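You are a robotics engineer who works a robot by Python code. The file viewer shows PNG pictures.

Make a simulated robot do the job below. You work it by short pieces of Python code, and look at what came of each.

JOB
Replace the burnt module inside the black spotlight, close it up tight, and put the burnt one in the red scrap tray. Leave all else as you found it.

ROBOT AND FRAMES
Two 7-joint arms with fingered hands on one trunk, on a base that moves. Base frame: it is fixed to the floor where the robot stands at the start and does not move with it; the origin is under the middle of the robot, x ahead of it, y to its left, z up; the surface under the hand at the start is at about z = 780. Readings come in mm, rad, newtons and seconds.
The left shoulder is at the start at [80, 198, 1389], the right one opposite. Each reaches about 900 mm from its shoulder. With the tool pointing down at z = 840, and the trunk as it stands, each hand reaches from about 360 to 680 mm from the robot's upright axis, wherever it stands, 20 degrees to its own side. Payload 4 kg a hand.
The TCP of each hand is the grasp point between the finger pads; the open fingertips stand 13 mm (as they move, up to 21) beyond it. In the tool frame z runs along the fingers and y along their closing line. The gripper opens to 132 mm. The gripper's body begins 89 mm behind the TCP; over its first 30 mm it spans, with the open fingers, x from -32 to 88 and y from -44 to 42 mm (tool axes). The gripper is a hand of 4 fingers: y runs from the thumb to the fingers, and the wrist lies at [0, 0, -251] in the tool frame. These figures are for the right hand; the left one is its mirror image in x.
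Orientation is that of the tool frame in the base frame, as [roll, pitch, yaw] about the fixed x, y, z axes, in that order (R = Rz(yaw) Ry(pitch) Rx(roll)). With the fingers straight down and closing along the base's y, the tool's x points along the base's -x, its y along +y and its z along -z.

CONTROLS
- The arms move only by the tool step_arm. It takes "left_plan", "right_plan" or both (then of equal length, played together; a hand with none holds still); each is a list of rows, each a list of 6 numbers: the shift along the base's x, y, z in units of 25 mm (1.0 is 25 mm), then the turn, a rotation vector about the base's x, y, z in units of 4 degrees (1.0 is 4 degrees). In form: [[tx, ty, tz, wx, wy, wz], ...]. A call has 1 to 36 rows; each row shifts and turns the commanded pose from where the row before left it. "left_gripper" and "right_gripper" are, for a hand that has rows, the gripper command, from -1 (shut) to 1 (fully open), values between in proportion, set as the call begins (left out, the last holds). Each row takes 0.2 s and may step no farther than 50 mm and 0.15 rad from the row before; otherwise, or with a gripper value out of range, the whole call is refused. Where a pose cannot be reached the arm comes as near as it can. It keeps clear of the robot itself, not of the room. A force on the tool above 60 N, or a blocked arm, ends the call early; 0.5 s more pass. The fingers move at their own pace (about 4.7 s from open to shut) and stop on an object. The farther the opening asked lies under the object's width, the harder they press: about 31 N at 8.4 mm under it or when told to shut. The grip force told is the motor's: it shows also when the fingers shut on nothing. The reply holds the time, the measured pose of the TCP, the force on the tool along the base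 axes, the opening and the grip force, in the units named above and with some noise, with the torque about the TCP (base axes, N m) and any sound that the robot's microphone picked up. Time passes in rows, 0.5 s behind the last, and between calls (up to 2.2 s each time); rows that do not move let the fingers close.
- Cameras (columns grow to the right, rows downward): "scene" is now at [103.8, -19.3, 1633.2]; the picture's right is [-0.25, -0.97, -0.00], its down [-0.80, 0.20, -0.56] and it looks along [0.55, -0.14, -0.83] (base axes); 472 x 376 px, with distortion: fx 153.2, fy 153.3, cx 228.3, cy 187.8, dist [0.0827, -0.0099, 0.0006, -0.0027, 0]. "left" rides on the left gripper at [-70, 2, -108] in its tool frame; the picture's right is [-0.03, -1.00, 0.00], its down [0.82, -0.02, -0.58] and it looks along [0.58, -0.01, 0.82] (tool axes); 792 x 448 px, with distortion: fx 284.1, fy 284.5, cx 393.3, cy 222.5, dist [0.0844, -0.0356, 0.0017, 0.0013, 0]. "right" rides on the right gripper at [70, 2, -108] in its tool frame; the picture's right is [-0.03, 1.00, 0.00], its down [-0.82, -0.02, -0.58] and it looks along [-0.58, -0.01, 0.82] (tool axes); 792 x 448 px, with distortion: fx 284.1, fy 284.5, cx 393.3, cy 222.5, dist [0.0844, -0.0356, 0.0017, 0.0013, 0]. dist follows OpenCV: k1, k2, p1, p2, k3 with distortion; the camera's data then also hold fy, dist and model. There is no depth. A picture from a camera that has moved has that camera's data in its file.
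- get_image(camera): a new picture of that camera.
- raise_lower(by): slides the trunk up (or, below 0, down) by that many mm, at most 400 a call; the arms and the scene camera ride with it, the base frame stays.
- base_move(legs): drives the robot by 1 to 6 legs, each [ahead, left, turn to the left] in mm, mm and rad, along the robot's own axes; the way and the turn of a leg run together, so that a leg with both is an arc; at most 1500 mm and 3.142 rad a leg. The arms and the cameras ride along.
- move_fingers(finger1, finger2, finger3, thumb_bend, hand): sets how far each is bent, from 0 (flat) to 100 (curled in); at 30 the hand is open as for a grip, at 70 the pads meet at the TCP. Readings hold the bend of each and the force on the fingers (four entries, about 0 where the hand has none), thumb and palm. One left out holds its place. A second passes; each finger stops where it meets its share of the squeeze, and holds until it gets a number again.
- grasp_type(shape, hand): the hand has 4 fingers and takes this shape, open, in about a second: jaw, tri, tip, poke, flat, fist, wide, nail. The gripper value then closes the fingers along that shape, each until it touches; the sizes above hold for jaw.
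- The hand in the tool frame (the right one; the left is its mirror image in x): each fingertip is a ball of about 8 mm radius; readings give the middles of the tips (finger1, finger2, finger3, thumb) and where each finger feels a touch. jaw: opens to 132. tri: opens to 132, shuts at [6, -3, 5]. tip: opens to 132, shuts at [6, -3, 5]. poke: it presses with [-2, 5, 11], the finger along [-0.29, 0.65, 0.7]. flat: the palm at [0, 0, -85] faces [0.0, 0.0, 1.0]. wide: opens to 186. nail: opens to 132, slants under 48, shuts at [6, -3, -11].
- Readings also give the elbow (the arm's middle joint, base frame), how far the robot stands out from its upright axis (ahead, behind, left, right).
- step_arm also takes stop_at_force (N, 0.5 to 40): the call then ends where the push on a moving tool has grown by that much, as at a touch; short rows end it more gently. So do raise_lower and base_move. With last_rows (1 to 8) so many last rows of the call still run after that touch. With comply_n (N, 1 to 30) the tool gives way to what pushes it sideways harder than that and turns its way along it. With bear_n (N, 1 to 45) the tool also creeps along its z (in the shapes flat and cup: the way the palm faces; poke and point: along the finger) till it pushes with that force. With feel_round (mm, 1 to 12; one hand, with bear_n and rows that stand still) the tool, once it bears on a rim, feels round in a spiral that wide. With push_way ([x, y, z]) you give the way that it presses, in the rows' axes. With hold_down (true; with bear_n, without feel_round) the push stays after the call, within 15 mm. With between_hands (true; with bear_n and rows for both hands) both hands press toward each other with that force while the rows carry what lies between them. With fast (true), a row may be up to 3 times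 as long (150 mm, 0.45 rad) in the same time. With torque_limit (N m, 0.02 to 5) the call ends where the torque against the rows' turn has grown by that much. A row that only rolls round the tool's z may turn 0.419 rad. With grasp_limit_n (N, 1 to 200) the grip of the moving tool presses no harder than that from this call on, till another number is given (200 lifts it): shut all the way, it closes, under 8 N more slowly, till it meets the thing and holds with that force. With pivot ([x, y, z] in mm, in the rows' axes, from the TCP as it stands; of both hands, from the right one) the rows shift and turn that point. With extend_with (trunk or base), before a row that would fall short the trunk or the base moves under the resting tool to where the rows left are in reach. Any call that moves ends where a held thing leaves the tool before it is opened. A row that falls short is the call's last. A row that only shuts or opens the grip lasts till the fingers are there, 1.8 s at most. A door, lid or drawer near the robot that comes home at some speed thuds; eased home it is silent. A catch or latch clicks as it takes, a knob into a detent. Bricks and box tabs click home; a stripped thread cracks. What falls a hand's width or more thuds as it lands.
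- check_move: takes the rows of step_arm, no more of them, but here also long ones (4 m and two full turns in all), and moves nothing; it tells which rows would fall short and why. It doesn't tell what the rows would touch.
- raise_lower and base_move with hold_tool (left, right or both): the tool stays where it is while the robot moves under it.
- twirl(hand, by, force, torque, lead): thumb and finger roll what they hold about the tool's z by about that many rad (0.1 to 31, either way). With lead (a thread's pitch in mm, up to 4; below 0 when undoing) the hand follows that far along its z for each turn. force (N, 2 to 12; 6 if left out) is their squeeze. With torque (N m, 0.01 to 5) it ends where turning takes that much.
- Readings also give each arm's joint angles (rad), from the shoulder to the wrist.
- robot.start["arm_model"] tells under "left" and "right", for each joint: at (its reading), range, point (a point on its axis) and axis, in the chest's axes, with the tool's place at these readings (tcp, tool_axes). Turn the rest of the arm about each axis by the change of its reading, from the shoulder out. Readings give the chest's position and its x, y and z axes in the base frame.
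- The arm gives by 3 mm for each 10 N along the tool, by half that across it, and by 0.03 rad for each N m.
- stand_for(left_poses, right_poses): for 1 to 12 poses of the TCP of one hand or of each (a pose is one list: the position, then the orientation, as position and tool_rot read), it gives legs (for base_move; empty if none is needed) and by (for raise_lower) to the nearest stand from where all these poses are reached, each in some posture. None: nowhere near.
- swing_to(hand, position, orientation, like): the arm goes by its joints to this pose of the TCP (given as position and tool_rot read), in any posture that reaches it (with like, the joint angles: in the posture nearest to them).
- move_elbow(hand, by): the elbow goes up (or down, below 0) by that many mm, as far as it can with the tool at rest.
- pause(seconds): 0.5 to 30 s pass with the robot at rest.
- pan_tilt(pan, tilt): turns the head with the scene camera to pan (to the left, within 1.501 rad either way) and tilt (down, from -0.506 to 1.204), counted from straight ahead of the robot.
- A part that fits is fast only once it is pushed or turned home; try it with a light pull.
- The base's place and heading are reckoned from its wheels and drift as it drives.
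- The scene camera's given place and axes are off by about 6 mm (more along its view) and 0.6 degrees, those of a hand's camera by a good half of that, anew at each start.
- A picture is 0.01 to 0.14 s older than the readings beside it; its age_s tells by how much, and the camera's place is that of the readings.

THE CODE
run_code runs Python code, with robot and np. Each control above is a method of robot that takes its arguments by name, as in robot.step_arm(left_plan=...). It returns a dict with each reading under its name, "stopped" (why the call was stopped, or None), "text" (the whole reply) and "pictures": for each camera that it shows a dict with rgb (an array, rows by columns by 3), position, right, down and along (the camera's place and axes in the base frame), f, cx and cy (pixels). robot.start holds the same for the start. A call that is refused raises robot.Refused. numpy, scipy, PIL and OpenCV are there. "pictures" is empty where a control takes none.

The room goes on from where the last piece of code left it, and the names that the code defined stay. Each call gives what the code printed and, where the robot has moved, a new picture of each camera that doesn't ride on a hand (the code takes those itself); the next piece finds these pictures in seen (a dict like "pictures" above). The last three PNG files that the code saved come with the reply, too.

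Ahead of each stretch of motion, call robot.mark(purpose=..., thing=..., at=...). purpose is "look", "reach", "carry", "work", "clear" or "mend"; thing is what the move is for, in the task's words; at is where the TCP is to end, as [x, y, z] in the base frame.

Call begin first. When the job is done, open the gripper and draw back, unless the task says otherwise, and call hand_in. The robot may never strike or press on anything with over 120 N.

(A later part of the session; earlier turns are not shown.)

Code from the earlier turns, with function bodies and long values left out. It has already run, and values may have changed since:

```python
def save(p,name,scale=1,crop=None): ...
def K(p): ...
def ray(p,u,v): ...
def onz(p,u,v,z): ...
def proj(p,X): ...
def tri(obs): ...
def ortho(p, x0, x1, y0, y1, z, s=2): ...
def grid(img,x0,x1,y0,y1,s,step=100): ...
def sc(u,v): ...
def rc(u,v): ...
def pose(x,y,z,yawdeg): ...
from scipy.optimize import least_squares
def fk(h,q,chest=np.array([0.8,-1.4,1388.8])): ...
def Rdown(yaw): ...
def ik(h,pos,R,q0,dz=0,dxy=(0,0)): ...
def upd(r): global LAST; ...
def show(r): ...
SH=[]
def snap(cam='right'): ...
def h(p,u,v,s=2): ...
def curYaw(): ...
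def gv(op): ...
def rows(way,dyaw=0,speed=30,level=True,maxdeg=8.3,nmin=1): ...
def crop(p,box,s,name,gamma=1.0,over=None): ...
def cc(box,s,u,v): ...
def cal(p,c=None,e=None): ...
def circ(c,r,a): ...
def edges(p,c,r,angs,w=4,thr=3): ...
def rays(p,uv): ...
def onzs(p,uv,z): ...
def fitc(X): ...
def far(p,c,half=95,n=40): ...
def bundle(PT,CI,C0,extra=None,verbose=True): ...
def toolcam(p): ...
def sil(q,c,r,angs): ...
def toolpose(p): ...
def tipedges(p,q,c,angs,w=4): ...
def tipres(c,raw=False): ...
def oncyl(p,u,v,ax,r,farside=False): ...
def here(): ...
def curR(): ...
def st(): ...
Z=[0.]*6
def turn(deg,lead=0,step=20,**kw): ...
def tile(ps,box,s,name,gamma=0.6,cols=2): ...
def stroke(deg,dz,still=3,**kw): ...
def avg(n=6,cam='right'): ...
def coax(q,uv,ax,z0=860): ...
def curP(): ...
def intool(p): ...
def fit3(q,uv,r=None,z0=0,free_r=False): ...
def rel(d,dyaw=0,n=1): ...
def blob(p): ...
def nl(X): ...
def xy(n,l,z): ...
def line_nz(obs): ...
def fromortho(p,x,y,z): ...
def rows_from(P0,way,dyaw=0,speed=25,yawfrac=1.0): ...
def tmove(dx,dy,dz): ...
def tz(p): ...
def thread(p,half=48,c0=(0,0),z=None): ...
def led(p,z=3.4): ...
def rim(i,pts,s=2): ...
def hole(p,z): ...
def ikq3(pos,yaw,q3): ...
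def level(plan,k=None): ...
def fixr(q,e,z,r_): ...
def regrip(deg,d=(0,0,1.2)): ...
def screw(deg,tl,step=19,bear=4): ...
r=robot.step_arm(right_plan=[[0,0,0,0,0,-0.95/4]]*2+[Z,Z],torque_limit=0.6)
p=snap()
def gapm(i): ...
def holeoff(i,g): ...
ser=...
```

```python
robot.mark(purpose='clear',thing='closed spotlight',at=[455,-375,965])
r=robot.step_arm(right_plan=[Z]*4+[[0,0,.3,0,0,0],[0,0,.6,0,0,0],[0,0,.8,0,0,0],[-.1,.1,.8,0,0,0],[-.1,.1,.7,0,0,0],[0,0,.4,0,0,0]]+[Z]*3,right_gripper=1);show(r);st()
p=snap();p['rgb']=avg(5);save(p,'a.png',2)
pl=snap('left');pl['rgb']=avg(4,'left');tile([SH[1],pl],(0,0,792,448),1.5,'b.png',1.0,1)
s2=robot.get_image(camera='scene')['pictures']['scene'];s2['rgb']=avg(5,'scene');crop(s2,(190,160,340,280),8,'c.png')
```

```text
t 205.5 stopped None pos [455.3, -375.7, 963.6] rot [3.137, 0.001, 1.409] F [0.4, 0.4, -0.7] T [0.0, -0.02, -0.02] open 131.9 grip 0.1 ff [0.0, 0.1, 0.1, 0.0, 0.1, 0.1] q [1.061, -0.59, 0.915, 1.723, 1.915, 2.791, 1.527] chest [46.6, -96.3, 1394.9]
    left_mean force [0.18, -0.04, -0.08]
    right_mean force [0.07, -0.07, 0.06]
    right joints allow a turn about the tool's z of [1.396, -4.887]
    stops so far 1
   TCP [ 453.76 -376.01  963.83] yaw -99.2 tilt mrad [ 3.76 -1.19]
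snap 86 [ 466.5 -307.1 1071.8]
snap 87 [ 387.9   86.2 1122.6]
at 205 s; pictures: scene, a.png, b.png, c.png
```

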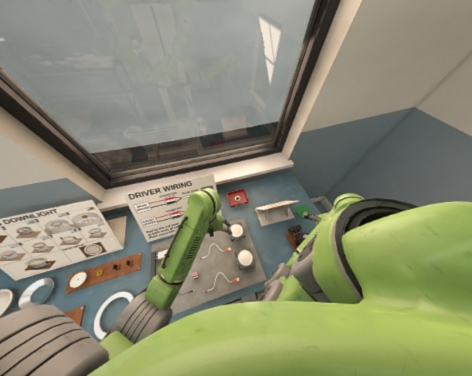

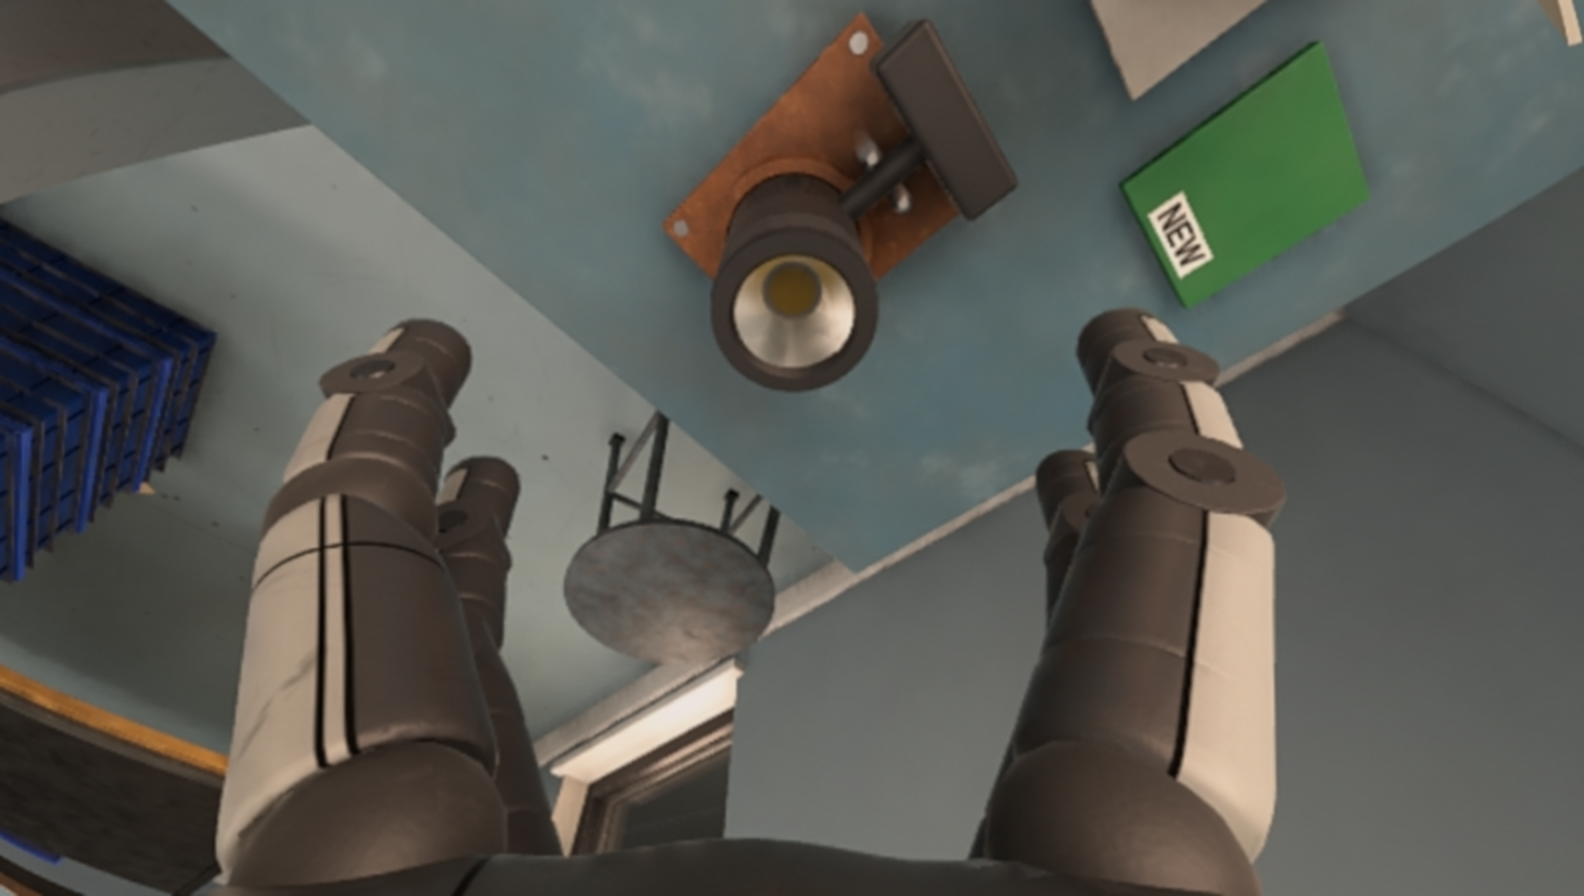

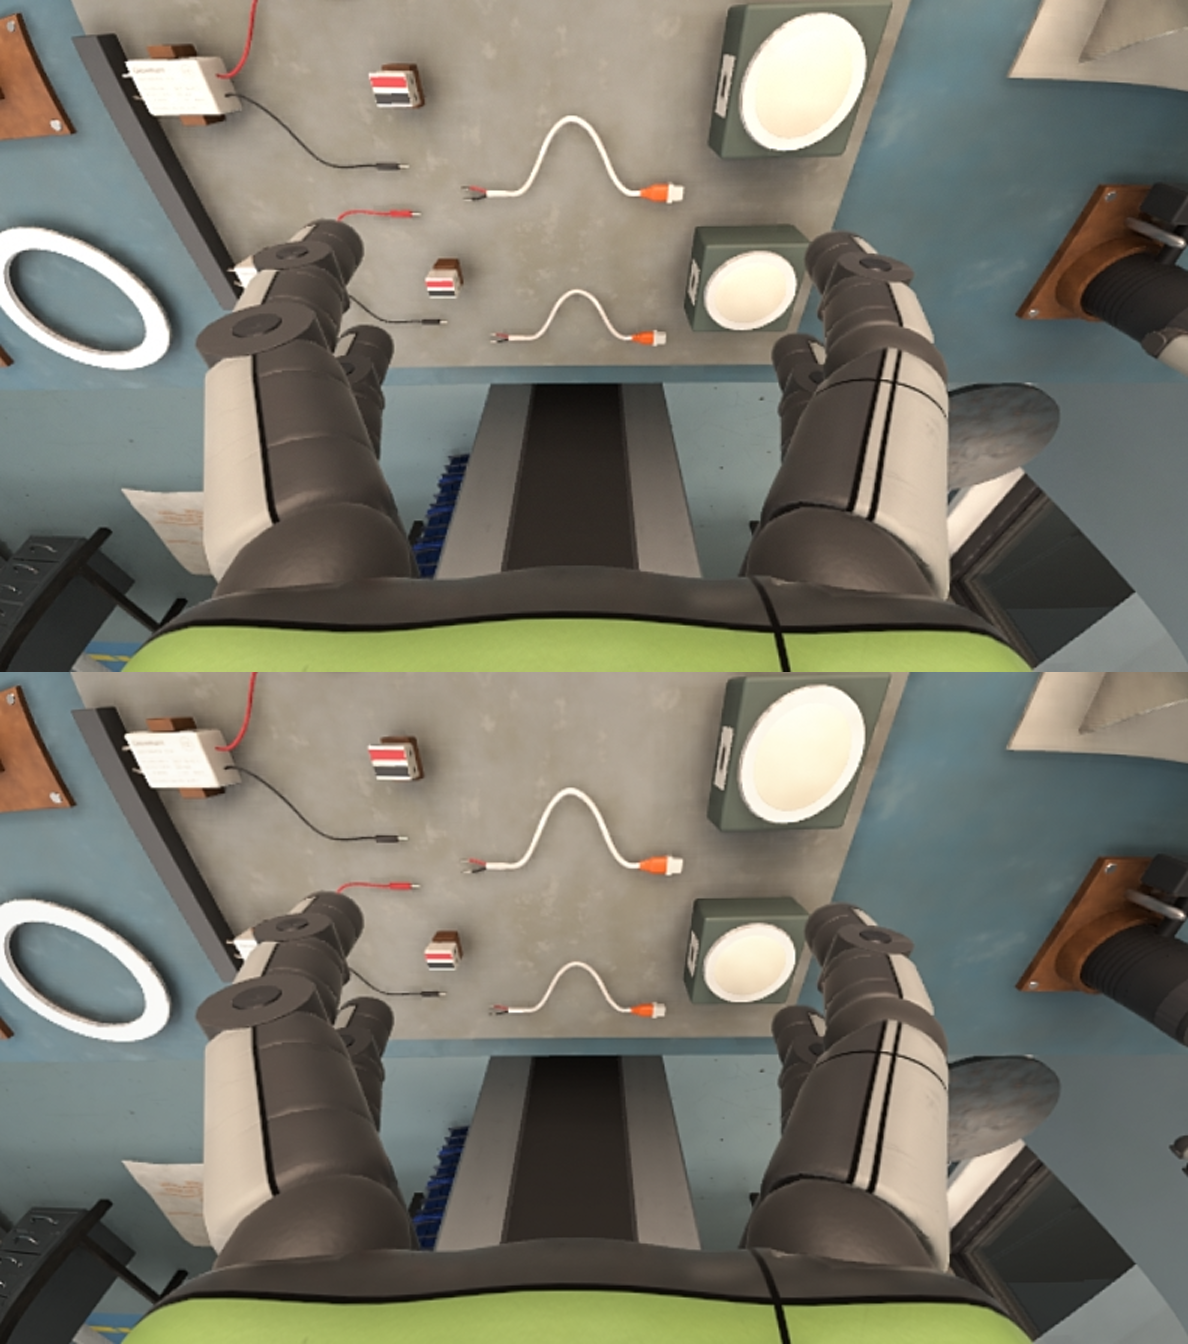

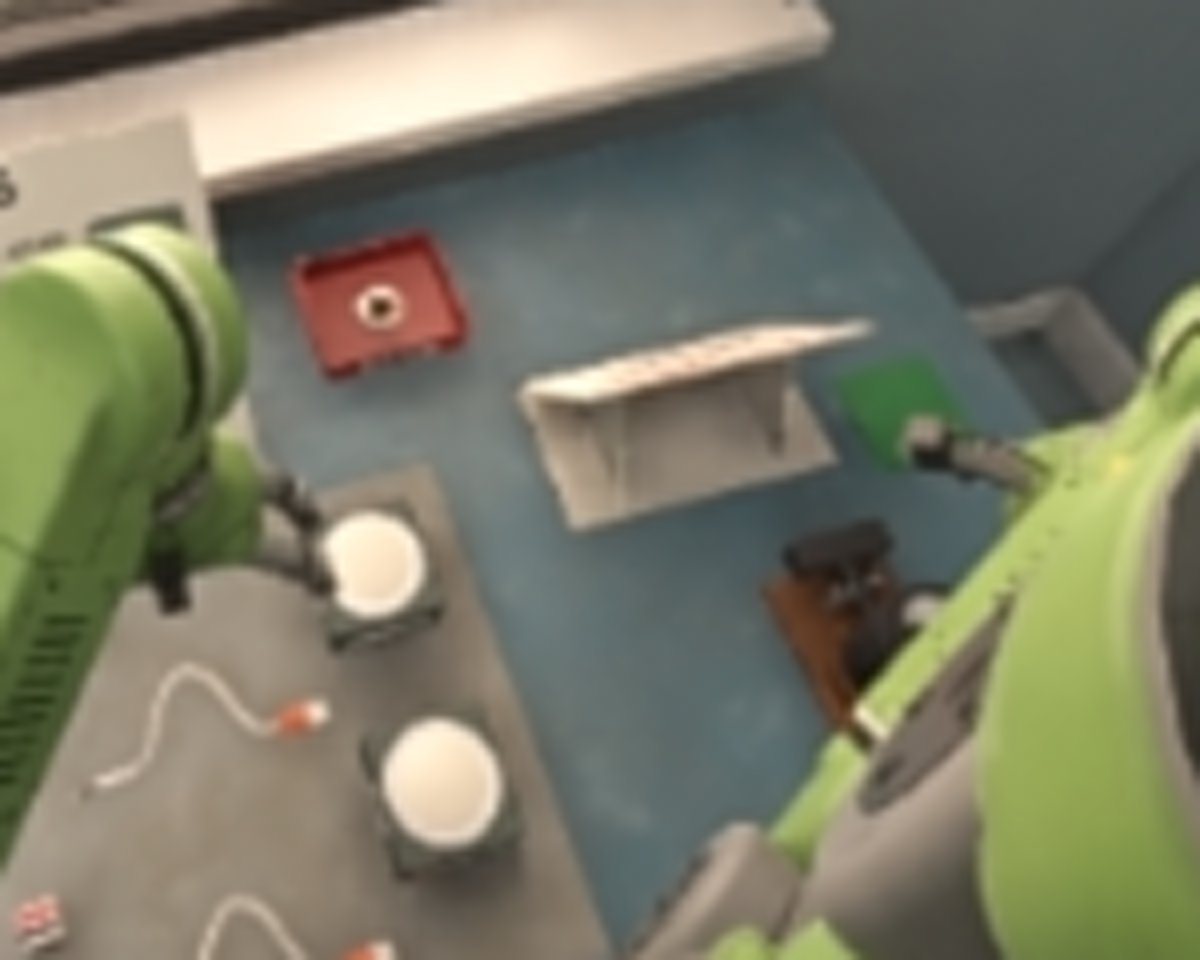

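Request:
hand_in()

```text
Handed in.
```

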